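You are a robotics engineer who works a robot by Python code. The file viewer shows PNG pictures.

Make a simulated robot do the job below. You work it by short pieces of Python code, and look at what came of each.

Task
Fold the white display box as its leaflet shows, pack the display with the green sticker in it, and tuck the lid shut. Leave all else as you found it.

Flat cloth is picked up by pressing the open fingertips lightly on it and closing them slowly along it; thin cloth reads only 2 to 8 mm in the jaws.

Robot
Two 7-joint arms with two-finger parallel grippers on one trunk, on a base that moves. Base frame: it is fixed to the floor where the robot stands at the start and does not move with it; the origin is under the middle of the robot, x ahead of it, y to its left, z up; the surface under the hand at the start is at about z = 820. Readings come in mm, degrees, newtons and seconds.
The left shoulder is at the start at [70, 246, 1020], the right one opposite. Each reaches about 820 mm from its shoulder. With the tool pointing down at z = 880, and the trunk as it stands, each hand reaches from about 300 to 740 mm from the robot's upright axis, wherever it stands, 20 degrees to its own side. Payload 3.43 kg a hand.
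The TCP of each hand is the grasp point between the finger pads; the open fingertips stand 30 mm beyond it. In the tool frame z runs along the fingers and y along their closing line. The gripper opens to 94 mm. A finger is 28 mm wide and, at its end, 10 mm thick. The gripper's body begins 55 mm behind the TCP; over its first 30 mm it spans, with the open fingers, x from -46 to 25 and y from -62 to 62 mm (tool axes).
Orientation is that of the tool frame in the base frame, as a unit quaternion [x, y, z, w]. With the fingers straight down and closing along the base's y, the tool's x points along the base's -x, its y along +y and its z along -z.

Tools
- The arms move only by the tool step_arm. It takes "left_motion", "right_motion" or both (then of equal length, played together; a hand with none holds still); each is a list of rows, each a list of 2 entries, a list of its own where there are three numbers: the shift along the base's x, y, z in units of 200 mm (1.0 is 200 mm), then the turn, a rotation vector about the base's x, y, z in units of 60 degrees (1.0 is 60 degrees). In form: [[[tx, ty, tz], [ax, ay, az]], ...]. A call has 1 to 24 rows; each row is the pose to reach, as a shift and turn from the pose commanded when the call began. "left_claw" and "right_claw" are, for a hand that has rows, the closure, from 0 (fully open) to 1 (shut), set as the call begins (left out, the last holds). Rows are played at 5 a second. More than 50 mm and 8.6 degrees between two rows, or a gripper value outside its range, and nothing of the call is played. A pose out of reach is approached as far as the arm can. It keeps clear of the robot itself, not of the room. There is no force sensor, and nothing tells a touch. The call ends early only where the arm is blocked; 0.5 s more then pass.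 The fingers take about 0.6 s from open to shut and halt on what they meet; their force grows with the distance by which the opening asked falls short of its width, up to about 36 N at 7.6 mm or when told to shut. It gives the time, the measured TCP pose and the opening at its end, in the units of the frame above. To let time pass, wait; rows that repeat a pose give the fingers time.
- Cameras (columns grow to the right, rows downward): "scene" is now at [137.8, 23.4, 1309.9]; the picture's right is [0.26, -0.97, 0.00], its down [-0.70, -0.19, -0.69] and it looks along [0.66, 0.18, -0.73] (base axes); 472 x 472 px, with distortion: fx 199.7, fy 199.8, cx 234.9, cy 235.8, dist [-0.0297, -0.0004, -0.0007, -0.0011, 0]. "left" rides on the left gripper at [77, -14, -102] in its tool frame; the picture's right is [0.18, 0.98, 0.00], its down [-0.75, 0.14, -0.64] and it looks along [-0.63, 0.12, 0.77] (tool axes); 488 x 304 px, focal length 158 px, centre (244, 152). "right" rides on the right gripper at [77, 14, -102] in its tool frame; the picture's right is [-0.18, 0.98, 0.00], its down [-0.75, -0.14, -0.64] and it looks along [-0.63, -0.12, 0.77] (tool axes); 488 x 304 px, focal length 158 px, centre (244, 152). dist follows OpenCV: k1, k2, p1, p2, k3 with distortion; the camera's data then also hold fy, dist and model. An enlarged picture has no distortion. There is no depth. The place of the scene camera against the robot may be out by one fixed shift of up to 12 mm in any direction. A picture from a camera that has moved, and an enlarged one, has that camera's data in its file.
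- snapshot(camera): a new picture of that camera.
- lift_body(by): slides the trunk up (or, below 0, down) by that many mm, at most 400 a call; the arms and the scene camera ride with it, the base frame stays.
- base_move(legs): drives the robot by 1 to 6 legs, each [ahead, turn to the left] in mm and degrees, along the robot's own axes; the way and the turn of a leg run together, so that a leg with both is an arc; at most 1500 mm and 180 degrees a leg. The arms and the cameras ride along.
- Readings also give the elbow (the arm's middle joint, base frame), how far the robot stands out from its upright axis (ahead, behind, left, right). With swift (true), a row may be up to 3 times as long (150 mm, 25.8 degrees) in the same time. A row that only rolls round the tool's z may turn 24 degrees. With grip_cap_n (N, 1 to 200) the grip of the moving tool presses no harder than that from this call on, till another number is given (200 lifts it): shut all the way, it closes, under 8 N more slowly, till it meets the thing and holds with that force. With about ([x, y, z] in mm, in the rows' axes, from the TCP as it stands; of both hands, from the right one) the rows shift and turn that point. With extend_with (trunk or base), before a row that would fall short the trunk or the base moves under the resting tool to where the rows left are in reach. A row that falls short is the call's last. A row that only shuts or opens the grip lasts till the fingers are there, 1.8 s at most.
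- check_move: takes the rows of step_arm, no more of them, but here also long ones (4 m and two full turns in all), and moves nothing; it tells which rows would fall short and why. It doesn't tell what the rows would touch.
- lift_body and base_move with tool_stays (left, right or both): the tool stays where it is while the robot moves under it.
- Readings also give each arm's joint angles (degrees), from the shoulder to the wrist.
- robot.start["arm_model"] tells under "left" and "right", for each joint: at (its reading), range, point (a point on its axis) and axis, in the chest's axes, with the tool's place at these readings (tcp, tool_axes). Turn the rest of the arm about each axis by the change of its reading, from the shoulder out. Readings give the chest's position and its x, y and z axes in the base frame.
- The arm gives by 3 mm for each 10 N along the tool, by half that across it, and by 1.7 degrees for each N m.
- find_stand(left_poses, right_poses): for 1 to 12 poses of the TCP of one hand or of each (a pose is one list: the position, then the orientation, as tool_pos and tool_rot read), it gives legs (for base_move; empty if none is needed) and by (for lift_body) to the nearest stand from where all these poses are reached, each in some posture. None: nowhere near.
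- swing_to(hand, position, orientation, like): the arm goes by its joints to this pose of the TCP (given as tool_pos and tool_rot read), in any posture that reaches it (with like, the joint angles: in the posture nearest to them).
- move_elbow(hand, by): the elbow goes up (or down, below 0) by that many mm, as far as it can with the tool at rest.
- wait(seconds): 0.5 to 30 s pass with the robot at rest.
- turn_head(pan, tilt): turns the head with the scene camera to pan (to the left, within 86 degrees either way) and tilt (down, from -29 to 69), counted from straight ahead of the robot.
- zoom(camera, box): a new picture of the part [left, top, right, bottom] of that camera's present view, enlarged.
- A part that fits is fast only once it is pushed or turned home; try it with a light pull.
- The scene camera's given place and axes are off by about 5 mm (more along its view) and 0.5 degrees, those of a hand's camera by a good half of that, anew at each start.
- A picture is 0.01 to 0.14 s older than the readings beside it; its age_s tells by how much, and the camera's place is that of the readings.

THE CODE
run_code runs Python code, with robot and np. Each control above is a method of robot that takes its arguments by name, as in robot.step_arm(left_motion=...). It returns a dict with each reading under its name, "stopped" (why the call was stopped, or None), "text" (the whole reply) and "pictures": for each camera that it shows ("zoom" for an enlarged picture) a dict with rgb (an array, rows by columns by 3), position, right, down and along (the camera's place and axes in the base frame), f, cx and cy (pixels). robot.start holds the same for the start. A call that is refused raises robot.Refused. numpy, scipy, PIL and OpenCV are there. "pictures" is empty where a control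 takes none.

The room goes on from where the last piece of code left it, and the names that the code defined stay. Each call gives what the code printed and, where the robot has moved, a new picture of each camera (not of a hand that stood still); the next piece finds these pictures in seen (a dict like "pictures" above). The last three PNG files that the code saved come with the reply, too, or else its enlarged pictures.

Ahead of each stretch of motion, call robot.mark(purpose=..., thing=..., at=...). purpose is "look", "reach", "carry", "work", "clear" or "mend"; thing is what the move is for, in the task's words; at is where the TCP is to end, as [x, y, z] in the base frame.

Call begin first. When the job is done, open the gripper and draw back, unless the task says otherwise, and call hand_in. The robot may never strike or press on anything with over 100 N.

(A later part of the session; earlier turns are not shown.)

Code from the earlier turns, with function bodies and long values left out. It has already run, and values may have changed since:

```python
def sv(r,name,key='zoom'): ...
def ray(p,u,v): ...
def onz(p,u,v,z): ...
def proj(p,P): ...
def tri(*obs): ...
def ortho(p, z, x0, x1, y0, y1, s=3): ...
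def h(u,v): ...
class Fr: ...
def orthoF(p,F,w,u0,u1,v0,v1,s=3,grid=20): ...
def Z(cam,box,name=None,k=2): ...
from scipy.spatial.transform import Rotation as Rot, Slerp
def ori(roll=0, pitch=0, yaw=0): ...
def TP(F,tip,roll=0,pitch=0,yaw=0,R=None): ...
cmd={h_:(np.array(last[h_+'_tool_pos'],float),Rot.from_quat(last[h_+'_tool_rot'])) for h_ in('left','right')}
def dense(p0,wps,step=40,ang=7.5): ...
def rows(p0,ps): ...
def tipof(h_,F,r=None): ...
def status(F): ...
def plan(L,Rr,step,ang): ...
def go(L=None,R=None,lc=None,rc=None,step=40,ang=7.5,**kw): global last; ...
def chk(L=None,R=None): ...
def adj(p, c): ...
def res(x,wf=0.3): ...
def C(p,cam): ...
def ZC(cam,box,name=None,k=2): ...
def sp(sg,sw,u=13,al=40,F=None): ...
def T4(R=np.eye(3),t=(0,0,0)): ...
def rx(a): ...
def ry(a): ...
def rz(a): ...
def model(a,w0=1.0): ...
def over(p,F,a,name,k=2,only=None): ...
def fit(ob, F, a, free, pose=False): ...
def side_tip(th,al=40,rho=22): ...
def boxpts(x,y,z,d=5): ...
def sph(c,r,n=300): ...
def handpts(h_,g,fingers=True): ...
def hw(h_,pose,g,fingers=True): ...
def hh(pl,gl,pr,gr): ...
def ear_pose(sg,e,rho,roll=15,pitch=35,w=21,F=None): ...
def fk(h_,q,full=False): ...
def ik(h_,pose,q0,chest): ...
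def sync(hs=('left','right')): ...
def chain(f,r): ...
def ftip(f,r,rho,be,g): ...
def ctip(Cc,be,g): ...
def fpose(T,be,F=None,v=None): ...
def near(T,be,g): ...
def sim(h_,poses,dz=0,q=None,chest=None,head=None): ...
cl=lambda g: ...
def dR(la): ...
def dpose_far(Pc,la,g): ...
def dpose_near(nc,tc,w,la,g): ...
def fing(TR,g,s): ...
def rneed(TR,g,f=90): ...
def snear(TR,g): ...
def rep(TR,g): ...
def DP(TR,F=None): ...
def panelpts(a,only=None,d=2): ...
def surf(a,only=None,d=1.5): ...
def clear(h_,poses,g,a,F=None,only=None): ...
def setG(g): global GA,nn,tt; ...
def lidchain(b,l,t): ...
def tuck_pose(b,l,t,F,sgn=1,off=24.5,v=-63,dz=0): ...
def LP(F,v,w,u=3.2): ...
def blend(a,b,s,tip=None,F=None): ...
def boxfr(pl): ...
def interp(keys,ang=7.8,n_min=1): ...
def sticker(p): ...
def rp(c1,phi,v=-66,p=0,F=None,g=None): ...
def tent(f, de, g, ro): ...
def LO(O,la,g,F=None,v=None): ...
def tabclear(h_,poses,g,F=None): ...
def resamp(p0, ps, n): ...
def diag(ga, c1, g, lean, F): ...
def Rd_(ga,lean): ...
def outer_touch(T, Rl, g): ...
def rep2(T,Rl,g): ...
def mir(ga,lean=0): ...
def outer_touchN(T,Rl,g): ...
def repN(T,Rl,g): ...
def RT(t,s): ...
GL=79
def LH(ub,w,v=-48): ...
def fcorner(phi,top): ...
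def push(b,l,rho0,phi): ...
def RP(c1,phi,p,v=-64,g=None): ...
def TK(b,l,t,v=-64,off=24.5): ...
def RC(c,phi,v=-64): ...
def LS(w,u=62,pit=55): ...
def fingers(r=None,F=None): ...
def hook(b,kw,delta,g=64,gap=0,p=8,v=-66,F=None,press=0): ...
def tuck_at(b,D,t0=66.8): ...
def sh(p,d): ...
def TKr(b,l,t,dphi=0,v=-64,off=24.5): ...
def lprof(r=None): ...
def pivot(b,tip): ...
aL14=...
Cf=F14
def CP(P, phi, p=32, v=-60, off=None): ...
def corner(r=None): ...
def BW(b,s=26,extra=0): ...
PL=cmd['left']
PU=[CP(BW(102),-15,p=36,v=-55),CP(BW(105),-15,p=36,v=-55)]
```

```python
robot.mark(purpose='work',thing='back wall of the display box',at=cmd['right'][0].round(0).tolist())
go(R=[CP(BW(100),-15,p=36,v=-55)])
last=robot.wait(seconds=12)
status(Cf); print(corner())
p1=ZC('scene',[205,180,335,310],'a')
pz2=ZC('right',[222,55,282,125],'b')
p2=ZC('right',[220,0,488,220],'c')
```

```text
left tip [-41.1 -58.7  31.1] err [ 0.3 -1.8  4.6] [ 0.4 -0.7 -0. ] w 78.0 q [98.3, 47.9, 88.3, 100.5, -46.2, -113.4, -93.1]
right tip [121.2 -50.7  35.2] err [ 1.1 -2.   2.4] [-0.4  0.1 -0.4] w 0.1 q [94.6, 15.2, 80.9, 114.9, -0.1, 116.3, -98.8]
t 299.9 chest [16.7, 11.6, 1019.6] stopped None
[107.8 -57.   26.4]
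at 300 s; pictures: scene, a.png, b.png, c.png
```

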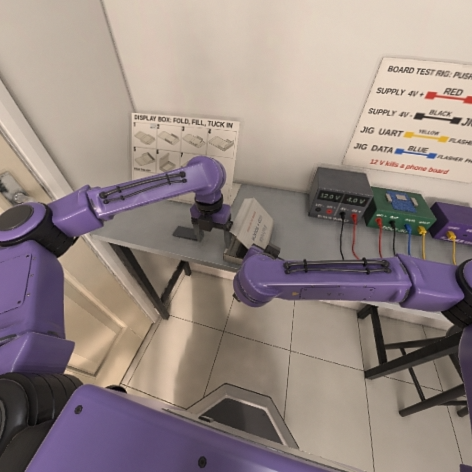

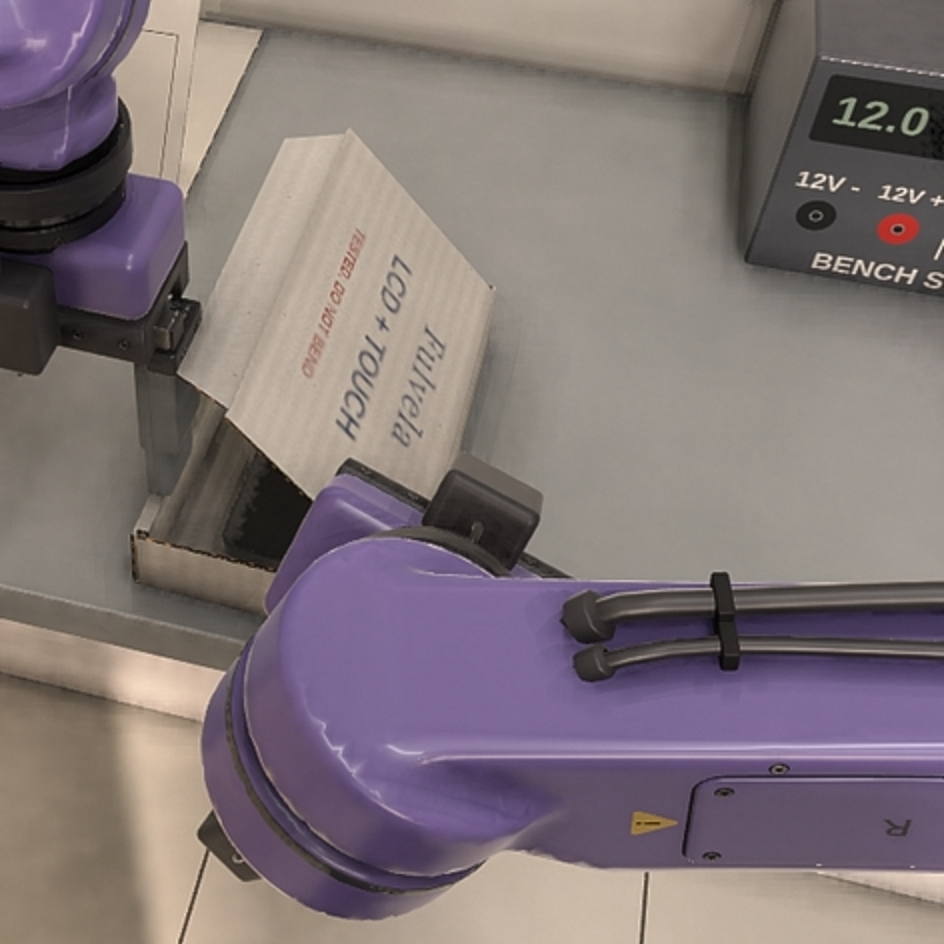

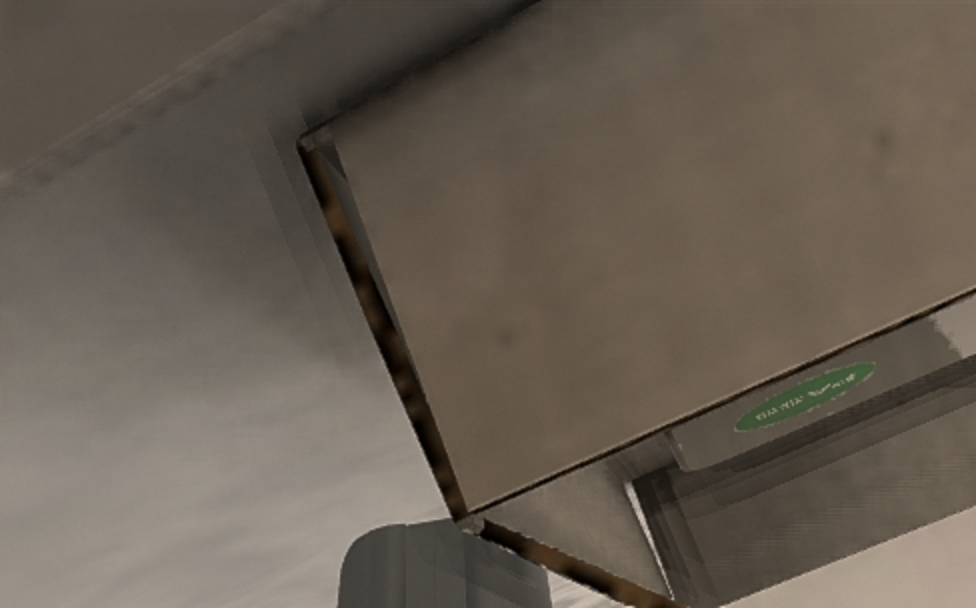

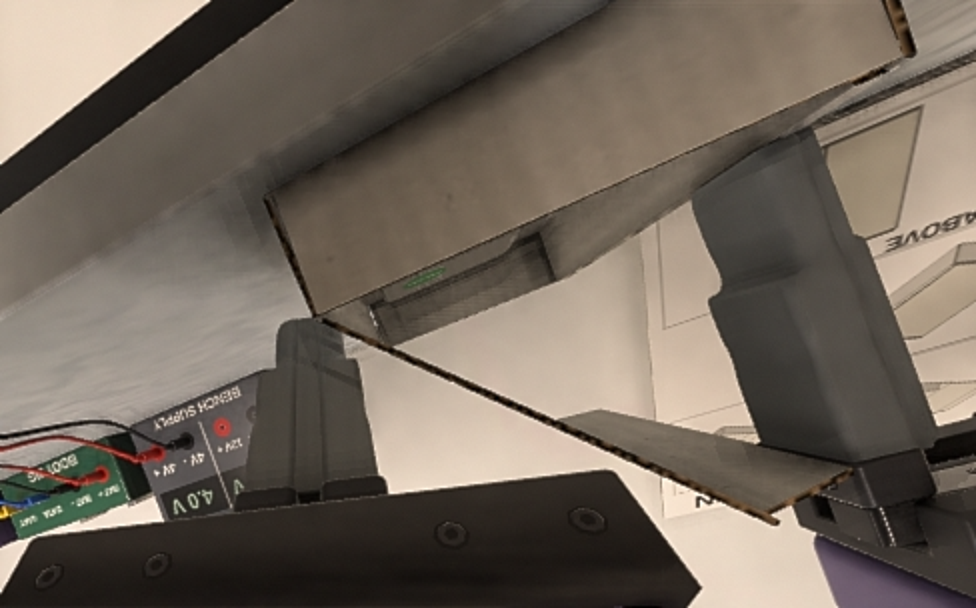

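```python
ROFF=np.array([-0.5,-1.6])
aR={**aL14,'b':54,'l':55,'t':47}
c0=push(54,55,95,-14); n0=np.array([np.sin(np.radians(109)),-np.cos(np.radians(109))])
Rend=RP(c0+10*n0,-14,8,v=-66,g=59)
Rs=[CP(BW(80),-15,p=36,v=-55),CP([128,27],-15,p=34,v=-56),CP([146,34],-15,p=29,v=-60)]
Rs2=dense(Rs[-1],[Rend],40,7.5)
PL=cmd['left']
Ls=[PL,sh(PL,[0,0,5]),sh(PL,[0,0,12])]
Ls2=[LH(-8,40,v=-58),LH(-20,39,v=-58),LH(-21,38,v=-58)]
print(len(Rs2),clear('right',Rs2,59,aR,Cf),[Cf.l(p[0]).round(0) for p in Rs2])
r=robot.check_move(left_motion=rows(cmd['left'],Ls+Ls2),right_motion=rows(cmd['right'],Rs+Rs2)); print(r['text'])
if 'every row is in reach' in r['text']:
    robot.mark(purpose='reach',thing='lid of the display box',at=Rend[0].round(0).tolist())
    if go(L=Ls,R=Rs): go(L=Ls2,R=Rs2,rc=cl(59))
    status(Cf)
    p1=ZC('scene',[205,180,335,310],'a')
    over(p1,Cf,aR,'a2')
```

```text
3 [0.0, 1.0, 6.0] [array([159., -86.,  72.]), array([159., -91.,  87.]), array([159., -96., 102.])]
every row is in reach
left tip [-70.  -57.3  38. ] err [-1.  -1.3  0. ] [-0.1  0.1 -0.1] w 79.0 q [99.9, 50.9, 87.5, 100.2, -44.8, -115.3, -95.5]
right tip [160.5 -68.4  98.9] err [ 1.6 -2.4  1.4] [-0.1  0.4  0.2] w 58.8 q [112.3, 12.8, 63.4, 129.0, -25.2, 133.0, -90.5]
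t 303.0 chest [18.7, 10.9, 1017.3] stopped None
at 303 s; pictures: scene, right, left, a.png, a2.png
```

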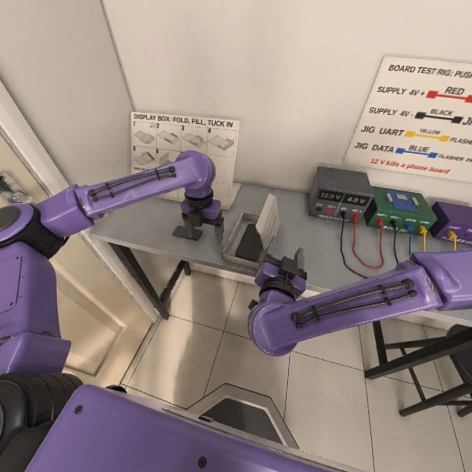

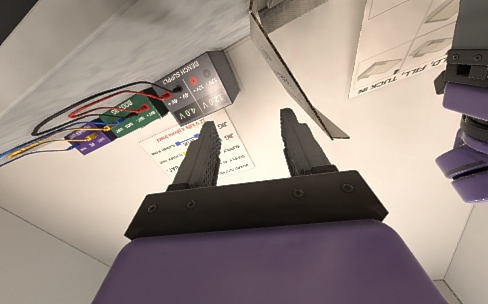

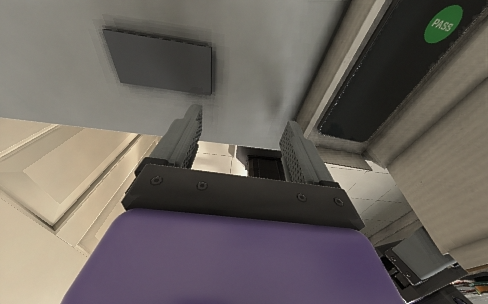

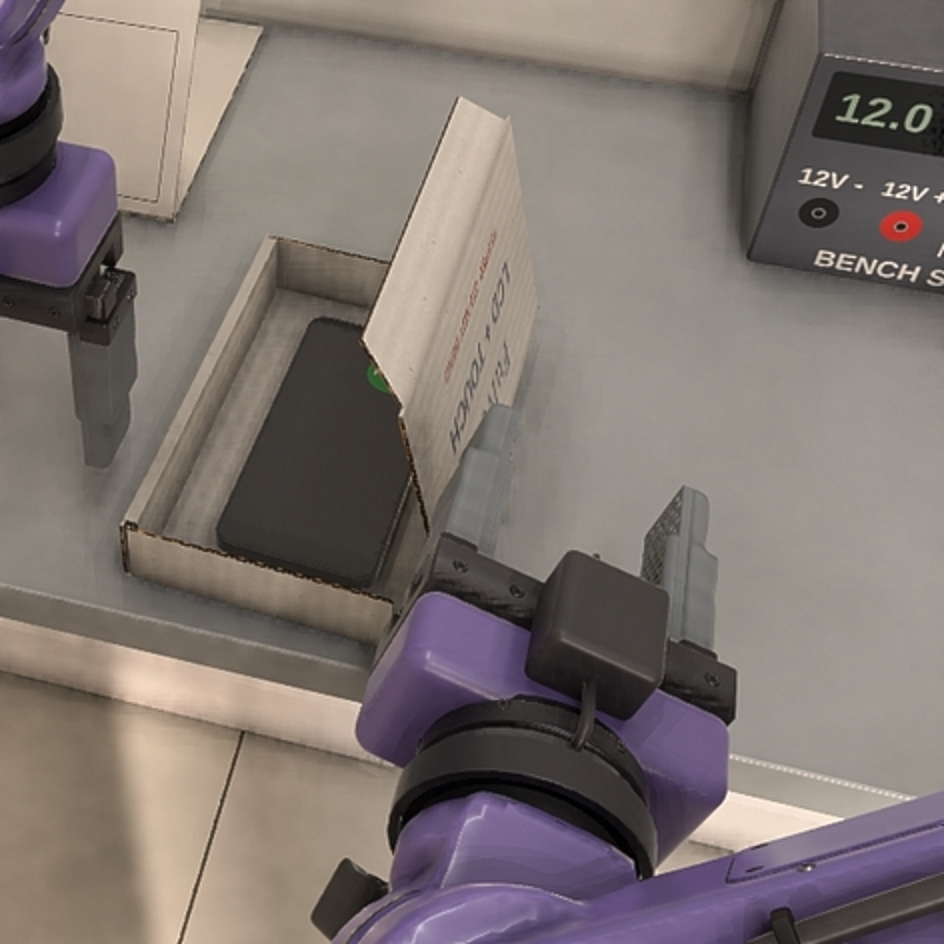

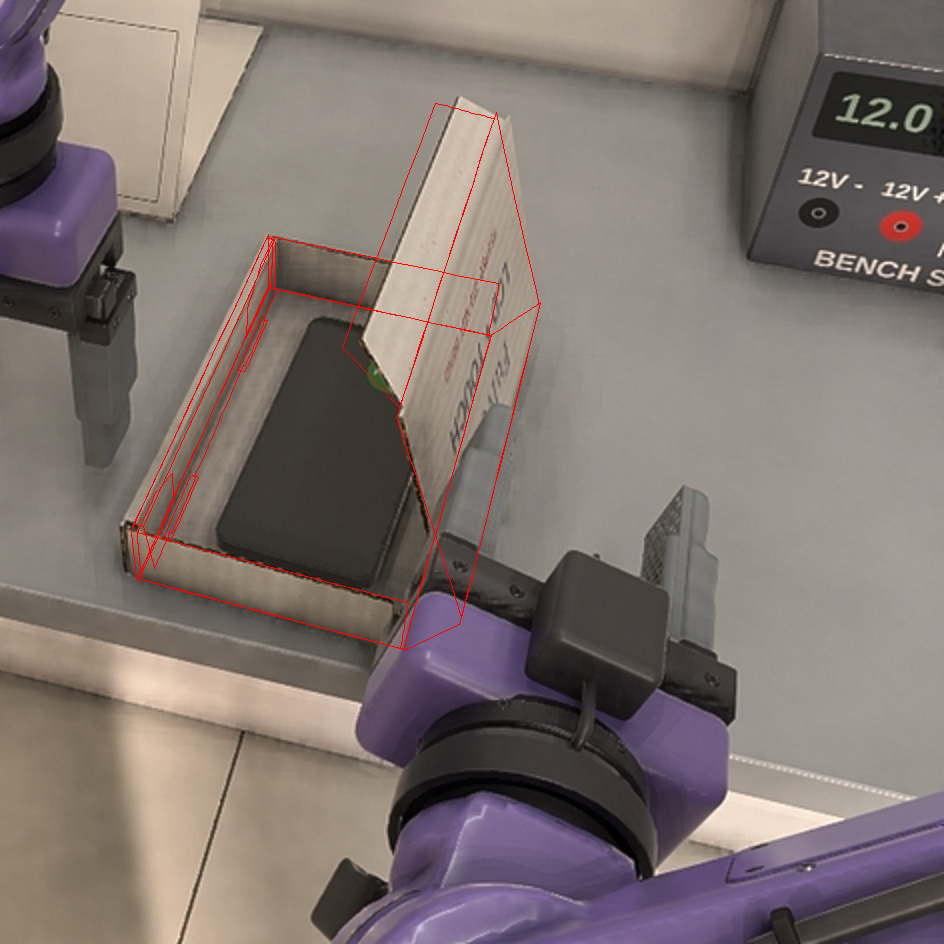

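```python
p2=ZC('right',[220,0,440,160],'b')
aL16,F16=fit([(p1,'lid',2,(510,114)),(p1,'tuck',2,(459,97)),(p1,'back',2,(539,306)),(p1,'lid',1,(400,419)),(p1,'tuck',1,(362,340)),(p1,'sideR',2,(393,601)),(p1,'front',1,(121,524)),(p1,'front',0,(127,573)),(p1,'front',2,(268,236))],Cf,aR,['b','l','t'],pose=True)
over(p2,F16,aL16,'b2')
print(F16.th,F16.o)
```

```text
{'b': 51.5, 'l': 54.1, 't': 36.5, 'du': -3.1, 'dv': 1.2, 'dth': -1.3} res mm [0.2, 0.4, -0.1, -0.9, 0.6, 0.2, 0.7, -0.1, -0.8, -0.3, 0.4, 0.4, -0.4, 0.2, -0.4, 0.9, -0.2, -1.6]
-80.57299471660771 [533.36688788 290.40260786 821.        ]
at 303 s; pictures: b.png, b2.png
```

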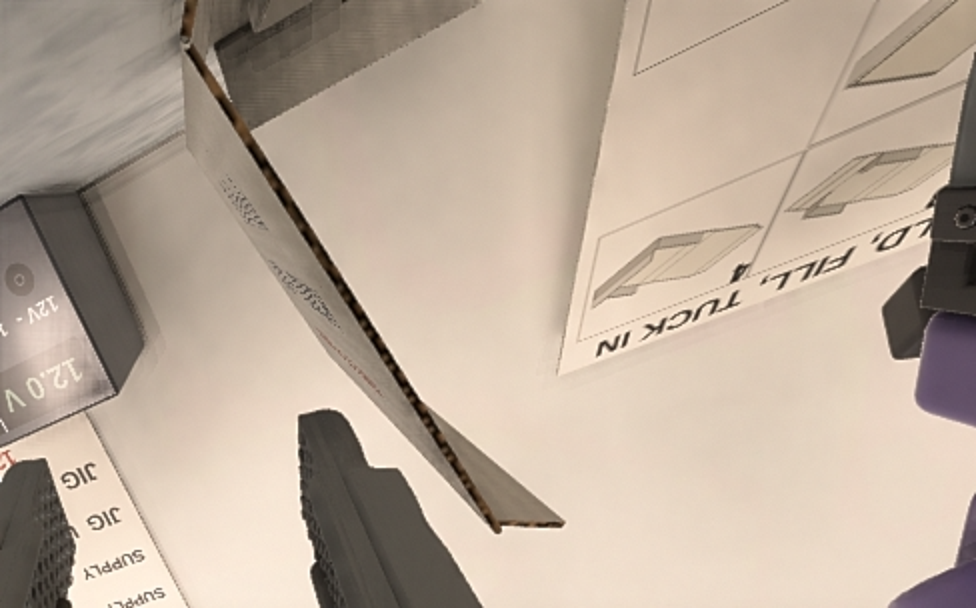

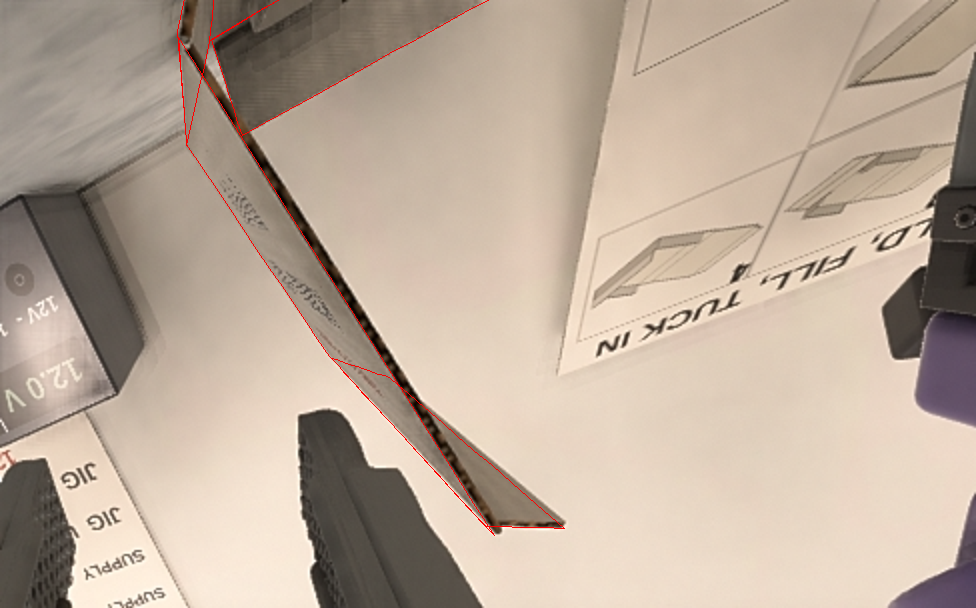

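```python
Cf=F16
LOFF=np.array([0.6,-0.3])   # command minus true for the left, (u,w)
def TL(O,be,g,v=-53,F=None):
    # O: (u,w) of the outer finger's pad corner at the tip
    b=np.radians(be); c=np.array(O,float)+LOFF+g/2*np.array([np.cos(b),np.sin(b)])
    return TP(F or Cf,[c[0],v,c[1]],0,be,-90)
def TI(I,be,g,v=-53):
    b=np.radians(be); return TL(np.array(I,float)-g*np.array([np.cos(b),np.sin(b)]),be,g,v)
def ltips(r=None,F=None):
    r=r or last; F=F or Cf; Rm=Rot.from_quat(r['left_tool_rot']).as_matrix(); P=np.array(r['left_tool_pos']); g=r['left_gripper_width']; s=np.sign((F.R.T@Rm[:,1])[0])
    return [F.l(P+Rm@np.array([0,s*k*g/2,30])).round(1) for k in (-1,1)]
ax=np.array([-np.sin(np.radians(42)),np.cos(np.radians(42))]); O1=np.array([-1.8,21.])
LT=[TP(Cf,[-58,-55,50],0,8,-90),TL(O1+30*ax,42,22),TL(O1+14*ax,42,22),TL(O1+4*ax,42,22),TL(O1,42,22)]
LTd=dense(cmd['left'],LT,40,8.5)
ROFF=np.array([-1.0,-2.2])
RT_=dense(cmd['right'],[CP([152,48],-15,p=30,v=-60),CP([141,24],-15,p=36,v=-55),CP([136,21.5],-15,p=36,v=-55)],40,8)
print(len(LTd),len(RT_))
print('L',clear('left',LTd,22,aL16,Cf),'R',clear('right',RT_,0,aL16,Cf))
PU=[CP([129,21.5],-15,p=36,v=-55),CP([122,24],-15,p=36,v=-55)]+[CP(BW(b),-15,p=36,v=-55) for b in (80,87,92,105,116)]
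print([hh(LTd[-1],22,p,0) for p in PU])
n=len(LTd); chk(LTd+[LTd[-1]]*len(PU),(RT_+[RT_[-1]]*n)[:n]+PU)
sim('left',[LTd[-1],TL([-0.75,20],15,16),TI([5.9,8],-22,16)])
```

```text
8 5
L [41.0, 33.0, 29.0, 26.0, 22.0, 10.0, 3.0, 1.0] R [28.0, 25.0, 22.0, 5.0, 1.0]
[np.float64(88.0), np.float64(84.0), np.float64(81.0), np.float64(80.0), np.float64(78.0), np.float64(75.0), np.float64(72.0)]
every row is in reach
[  81.   58.  100.   97.  -34.  -84. -127.] 0.0 elb [248. 475. -22.] wr [526. 289.  -5.]
[  95.   48.   90.   99.  -46.  -99. -104.] 0.0 elb [286. 440.  17.] wr [519. 198.  38.]
[ 108.   26.   71.   93.  -44. -120.  -81.] 0.0 elb [332. 348.  77.] wr [508.  68.  18.]
at 303 s; pictures: scene
```

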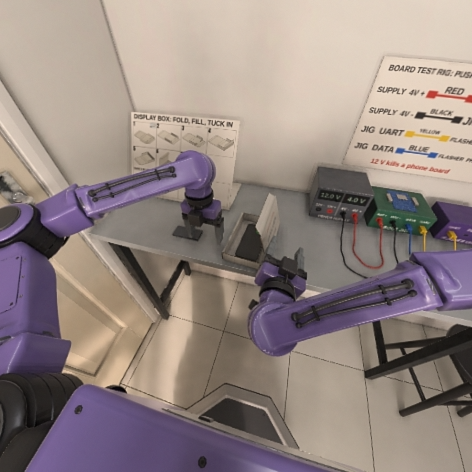

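```python
import inspect
print(aL16, F16)
status(Cf)
ZC('scene',[205,180,335,310],'a');ZC('left',[220,0,440,180],'b');ZC('right',[170,20,390,160],'c')
```

```text
{'sR': 88.5, 'sL': 88.5, 'eR': 90, 'eL': 90, 'f': 88.5, 'r1': 86, 'r2': 91, 'b': np.float64(51.519678003926074), 'l': np.float64(54.08424552953729), 't': np.float64(36.507912777641735)} <Fr object at 0x7f0a8a8a2990>
left tip [-65.6 -60.   38. ] err [-1.  -1.3  0. ] [-0.1  0.1 -0.1] w 79.0 q [99.9, 50.9, 87.5, 100.2, -44.8, -115.3, -95.5]
right tip [165.1 -65.8  98.9] err [ 1.6 -2.3  1.4] [-0.1  0.4  0.2] w 58.8 q [112.3, 12.8, 63.4, 129.0, -25.2, 133.0, -90.5]
t 303.0 chest [18.7, 10.9, 1017.3] stopped None
at 303 s; pictures: a.png, b.png, c.png
```

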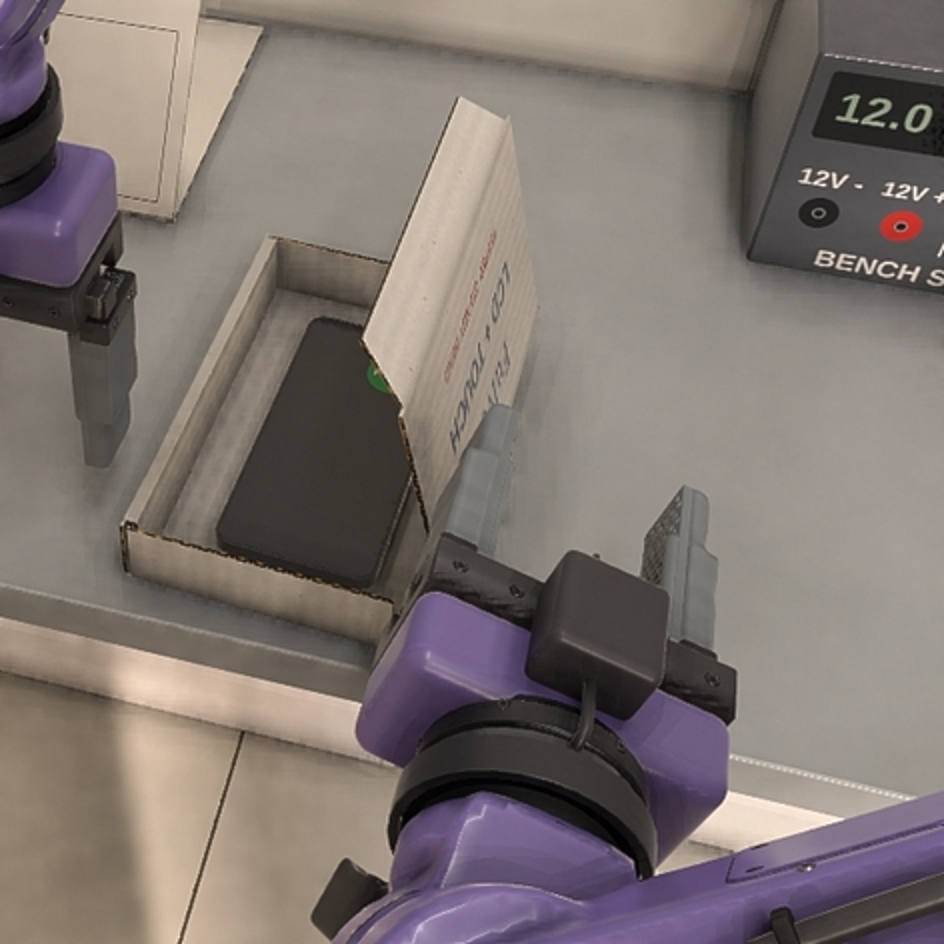

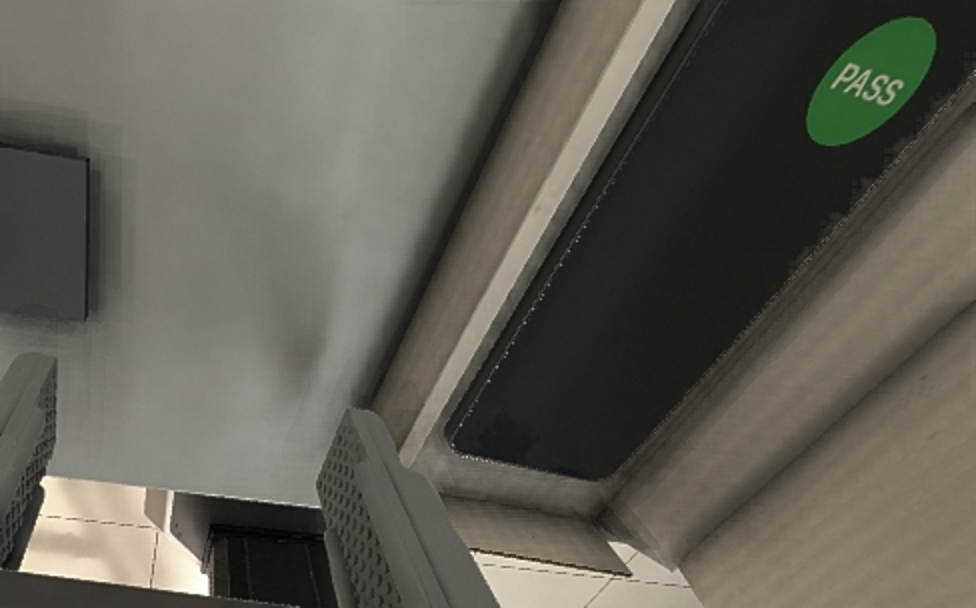

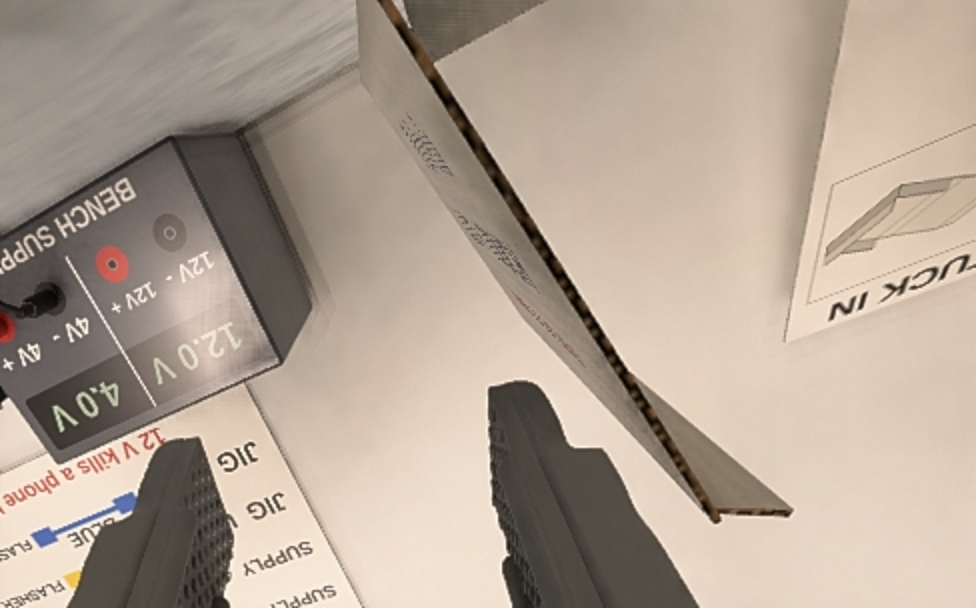

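```python
def show(p,F=None):
    F=F or Cf
    Rm=p[1].as_matrix(); return F.l(p[0]+30*Rm[:,2]).round(1), (F.R.T@Rm[:,2]).round(2),(F.R.T@Rm[:,1]).round(2)
for p in LTd: print('L',show(p))
for p in RT_: print('R',show(p))
for p in PU: print('PU',show(p))
print(ROFF,LOFF,GL)
```

```text
L (array([-58., -55.,  50.]), array([ 0.14, -0.  , -0.99]), array([0.99, 0.  , 0.14]))
L (array([-46.4, -54.5,  49.2]), array([ 0.28, -0.  , -0.96]), array([0.96, 0.  , 0.28]))
L (array([-35., -54.,  49.]), array([ 0.42, -0.  , -0.91]), array([0.91, 0.  , 0.42]))
L (array([-23.9, -53.5,  49.4]), array([ 0.55, -0.  , -0.83]), array([0.83, 0.  , 0.55]))
L (array([-13.1, -53. ,  50.4]), array([ 0.67, -0.  , -0.74]), array([0.74, 0.  , 0.67]))
L (array([ -2.4, -53. ,  38.5]), array([ 0.67, -0.  , -0.74]), array([0.74, 0.  , 0.67]))
L (array([  4.3, -53. ,  31. ]), array([ 0.67, -0.  , -0.74]), array([0.74, 0.  , 0.67]))
L (array([  7. , -53. ,  28.1]), array([ 0.67, -0.  , -0.74]), array([0.74, 0.  , 0.67]))
R (array([163.9, -60. ,  83.3]), array([-0.01,  0.96, -0.26]), array([-0.97,  0.05,  0.24]))
R (array([164.1, -57.1,  69.2]), array([-0.01,  0.92, -0.39]), array([-0.97,  0.09,  0.23]))
R (array([164.3, -54.5,  55.3]), array([-0.  ,  0.87, -0.5 ]), array([-0.97,  0.13,  0.22]))
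R (array([153.3, -48.6,  30.6]), array([ 0.  ,  0.81, -0.59]), array([-0.97,  0.15,  0.21]))
R (array([148.3, -48.6,  28.1]), array([ 0.  ,  0.81, -0.59]), array([-0.97,  0.15,  0.21]))
PU (array([141.3, -48.6,  28.1]), array([ 0.  ,  0.81, -0.59]), array([-0.97,  0.15,  0.21]))
PU (array([134.3, -48.6,  30.6]), array([ 0.  ,  0.81, -0.59]), array([-0.97,  0.15,  0.21]))
PU (array([129. , -48.6,  32.7]), array([ 0.  ,  0.81, -0.59]), array([-0.97,  0.15,  0.21]))
PU (array([125.9, -48.6,  33.2]), array([ 0.  ,  0.81, -0.59]), array([-0.97,  0.15,  0.21]))
PU (array([123.6, -48.6,  33.3]), array([ 0.  ,  0.81, -0.59]), array([-0.97,  0.15,  0.21]))
PU (array([117.8, -48.6,  32.6]), array([ 0.  ,  0.81, -0.59]), array([-0.97,  0.15,  0.21]))
PU (array([113.1, -48.6,  30.9]), array([ 0.  ,  0.81, -0.59]), array([-0.97,  0.15,  0.21]))
[-1.  -2.2] [ 0.6 -0.3] 79
at 303 s; pictures: none, as the robot has not moved
```

```python
robot.mark(purpose='reach',thing='white display box',at=RT_[-1][0].round().tolist())
RT8=[RT_[0],RT_[0],RT_[1],RT_[1],RT_[2],RT_[3],RT_[3],RT_[4]]
ps,n=plan(LTd[:-1],RT_,40,7.5); print(n,[len(v) for v in ps.values()])
print(clear('left',ps['left'],22,aL16,Cf),clear('right',ps['right'],0,aL16,Cf))
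print(clear('right',ps['right'],59,aL16,Cf))
print([hh(a,22,b,0) for a,b in zip(ps['left'],ps['right'])])
```

```text
12 [12, 12]
[41.0, 41.0, 37.0, 33.0, 30.0, 29.0, 27.0, 26.0, 25.0, 22.0, 10.0, 3.0] [28.0, 25.0, 22.0, 5.0, 1.0, 1.0, 1.0, 1.0, 1.0, 1.0, 1.0, 1.0]
[3.0, 0.0, 0.0, 0.0, 0.0, 0.0, 0.0, 0.0, 0.0, 0.0, 0.0, 0.0]
[np.float64(141.0), np.float64(142.0), np.float64(141.0), np.float64(134.0), np.float64(125.0), np.float64(121.0), np.float64(116.0), np.float64(112.0), np.float64(108.0), np.float64(105.0), np.float64(97.0), np.float64(94.0)]
at 303 s; pictures: none, as the robot has not moved
```

```python
Rd=dense(cmd['right'],RT_[:4],10,7.5); print(len(Rd))
Rd=[Rd[int(round(i))] for i in np.linspace(0,len(Rd)-1,12)] if len(Rd)>12 else Rd
go(L=LTd[:-1],R=Rd,lc=cl(22),rc=1.0)
status(Cf); print(ltips(),corner())
ZC('scene',[205,180,335,310],'a');ZC('left',[170,40,390,220],'b');ZC('right',[170,20,390,160],'c')
```

```text
9
left tip [  4.  -55.8  31.4] err [-0.3 -2.8  0.4] [ 0.2  0.  -0.4] w 22.5 q [80.2, 58.6, 101.1, 97.5, -34.4, -84.3, -127.4]
right tip [152.  -52.1  33.3] err [-1.2 -3.6  2.6] [0.1 0.2 0. ] w 0.0 q [94.0, 19.8, 80.1, 119.6, -2.4, 117.4, -98.4]
t 305.9 chest [17.8, 10.6, 1022.1] stopped None
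[array([ -4.4, -55.8,  23.9]), array([ 12.4, -55.9,  38.9])] [138.6 -58.5  24.5]
at 306 s; pictures: scene, right, left, a.png, b.png, c.png
```

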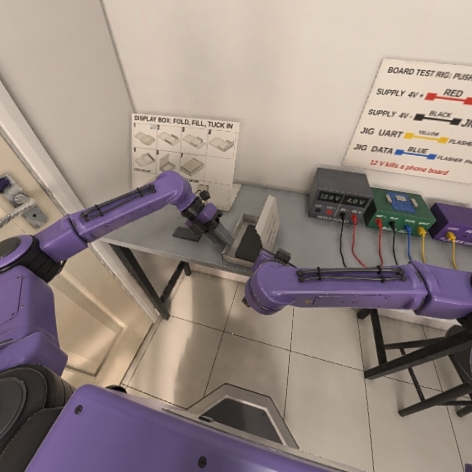

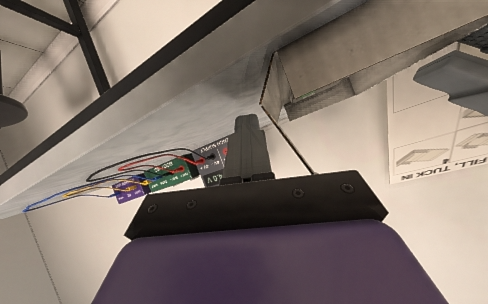

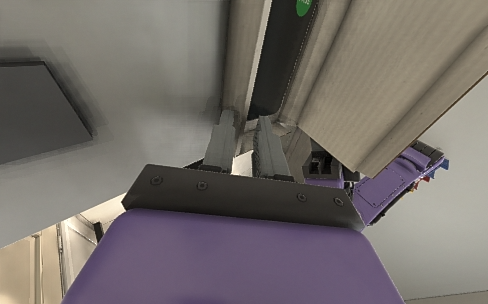

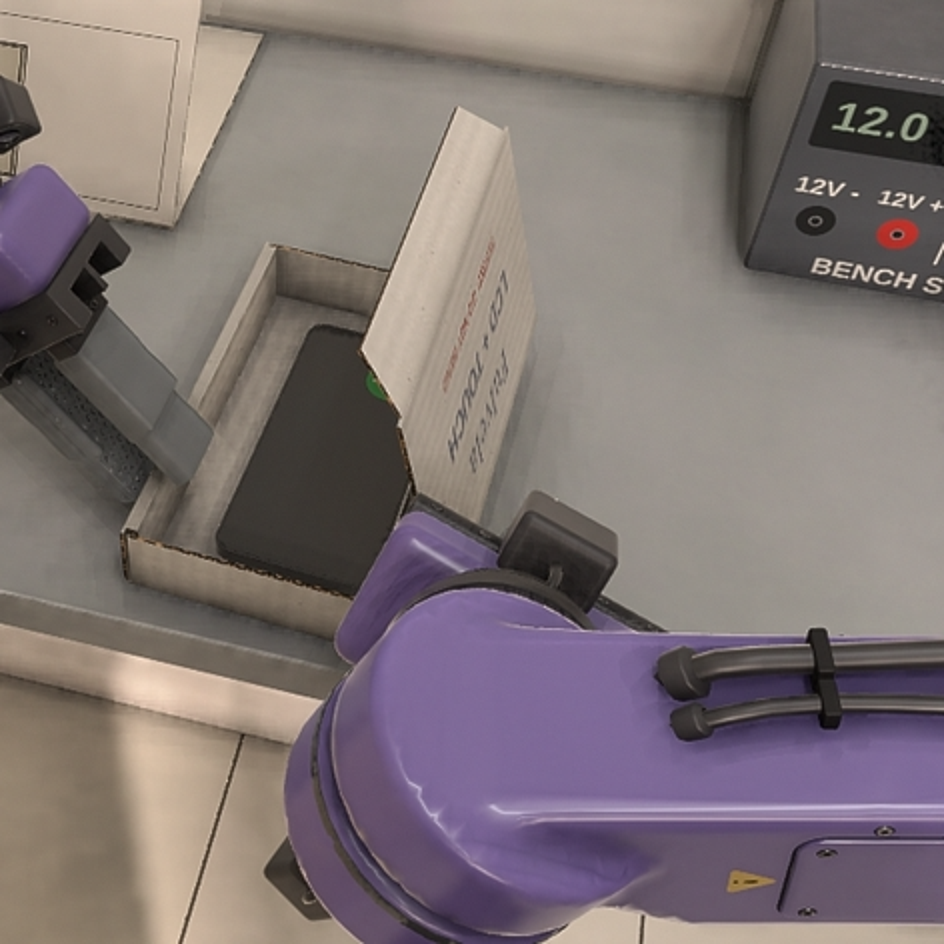

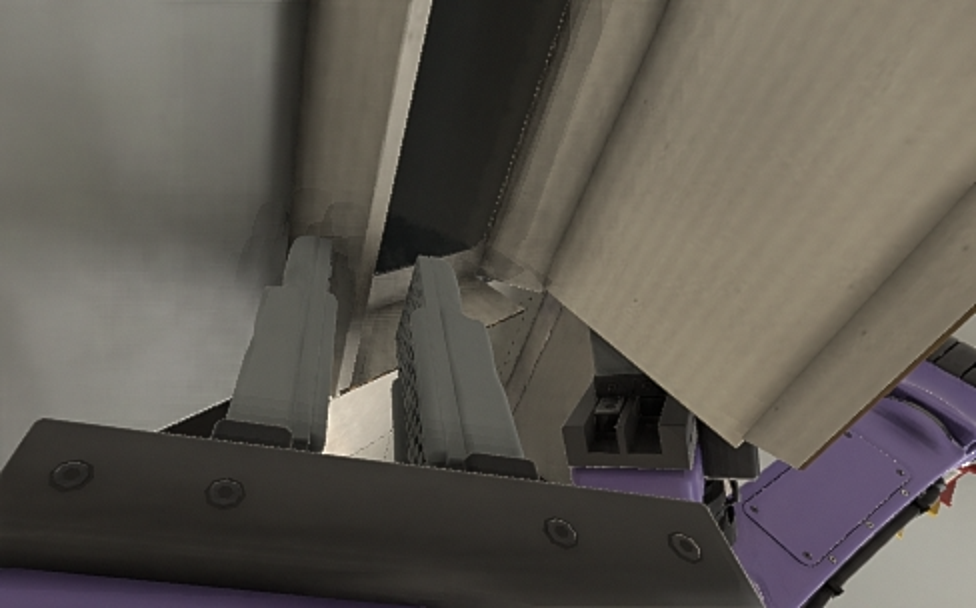

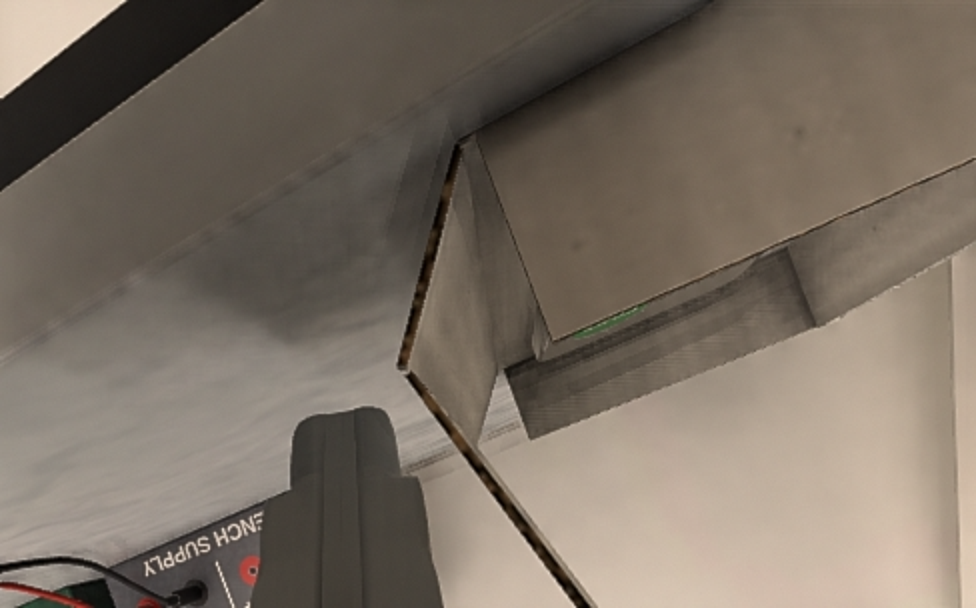

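```python
robot.mark(purpose='work',thing='white display box',at=PU[4][0].round().tolist())
go(L=[LTd[-1]],R=[RT_[4]]+PU[:5])
status(Cf); print(ltips(),corner())
ZC('scene',[205,180,335,310],'a');ZC('left',[170,40,390,220],'b');ZC('right',[170,20,390,160],'c')
```

```text
left tip [  6.3 -54.5  27. ] err [-0.6 -1.5 -1.1] [ 0.2  0.1 -0.3] w 22.2 q [80.0, 58.4, 100.9, 97.7, -34.9, -83.7, -127.5]
right tip [125.8 -50.3  33.7] err [ 2.2 -1.7  0.5] [-0.1  0.3 -0.2] w 0.0 q [94.3, 14.2, 80.5, 114.4, -1.3, 117.9, -98.3]
t 307.4 chest [17.8, 10.6, 1022.1] stopped None
[array([ -1.9, -54.4,  19.6]), array([ 14.6, -54.5,  34.4])] [112.5 -56.7  25. ]
at 307 s; pictures: scene, right, left, a.png, b.png, c.png
```

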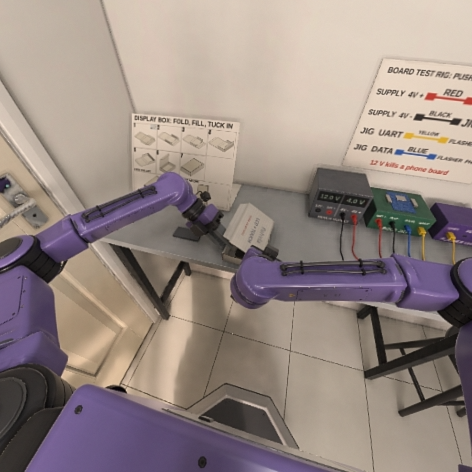

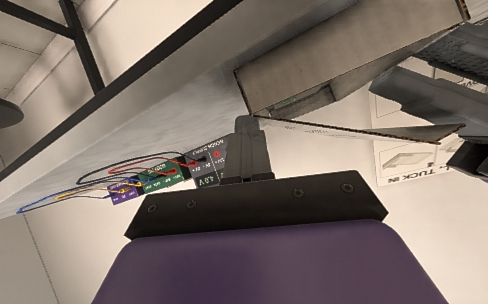

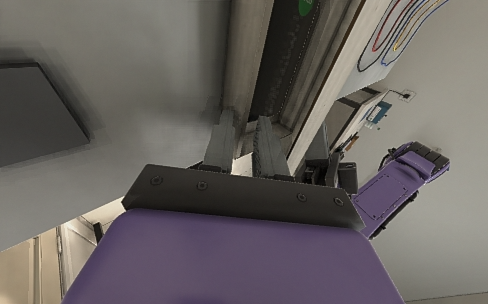

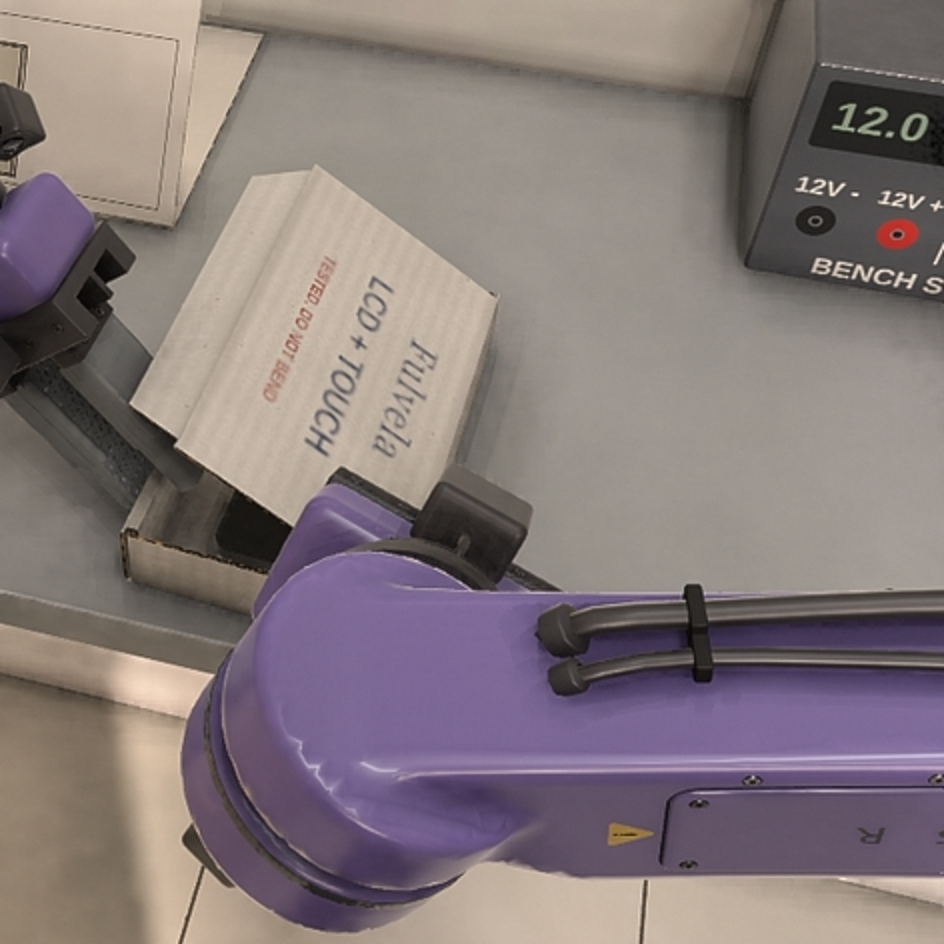

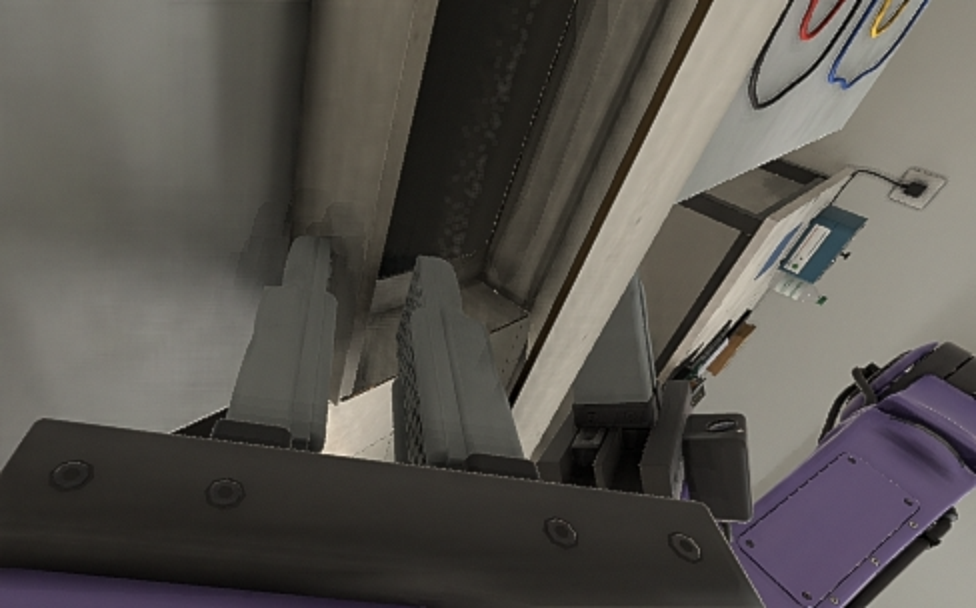

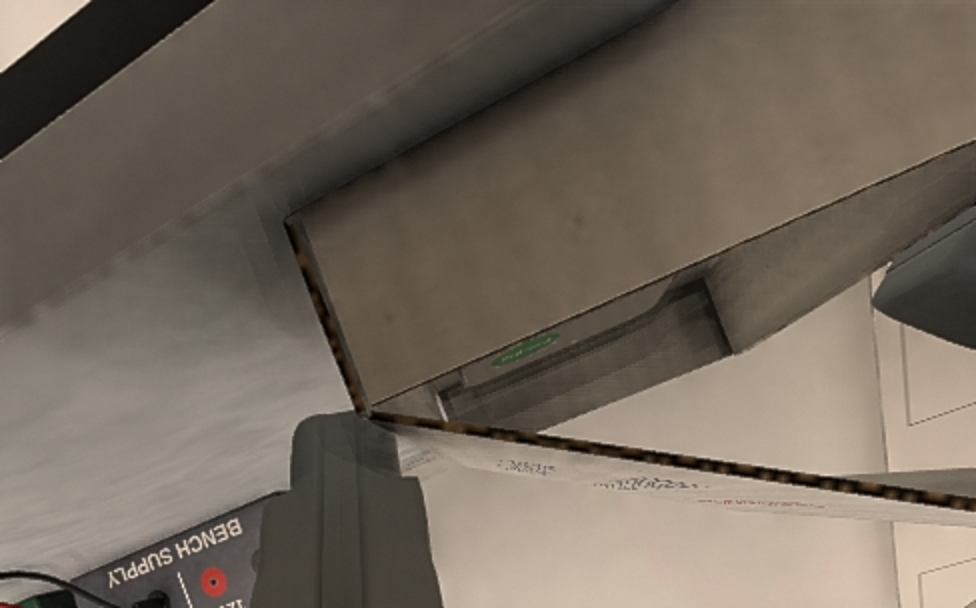

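```python
PB=lambda b:CP(BW(b),-15,p=36,v=-55)
def zoomset():
    ZC('scene',[205,180,335,310],'a');ZC('right',[215,40,315,130],'b');ZC('right',[400,0,488,88],'c')
robot.mark(purpose='work',thing='white display box',at=PB(115)[0].round().tolist())
go(R=[PB(96),PB(100)])
status(Cf); print(ltips(),corner())
zoomset()
```

```text
left tip [  5.9 -55.2  28. ] err [-0.8 -2.2  0.1] [ 0.3  0.6 -0.2] w 21.9 q [80.2, 58.5, 100.8, 97.7, -35.1, -83.8, -127.3]
right tip [120.5 -50.4  34.3] err [ 0.4 -1.8  1.4] [-0.1  0.2 -0.4] w 0.0 q [94.5, 13.3, 80.4, 113.7, -1.1, 118.2, -98.3]
t 308.6 chest [17.8, 10.5, 1022.1] stopped None
[array([ -2.3, -55.1,  20.8]), array([ 14.1, -55.3,  35.2])] [107.1 -56.7  25.5]
at 309 s; pictures: scene, right, a.png, b.png, c.png
```

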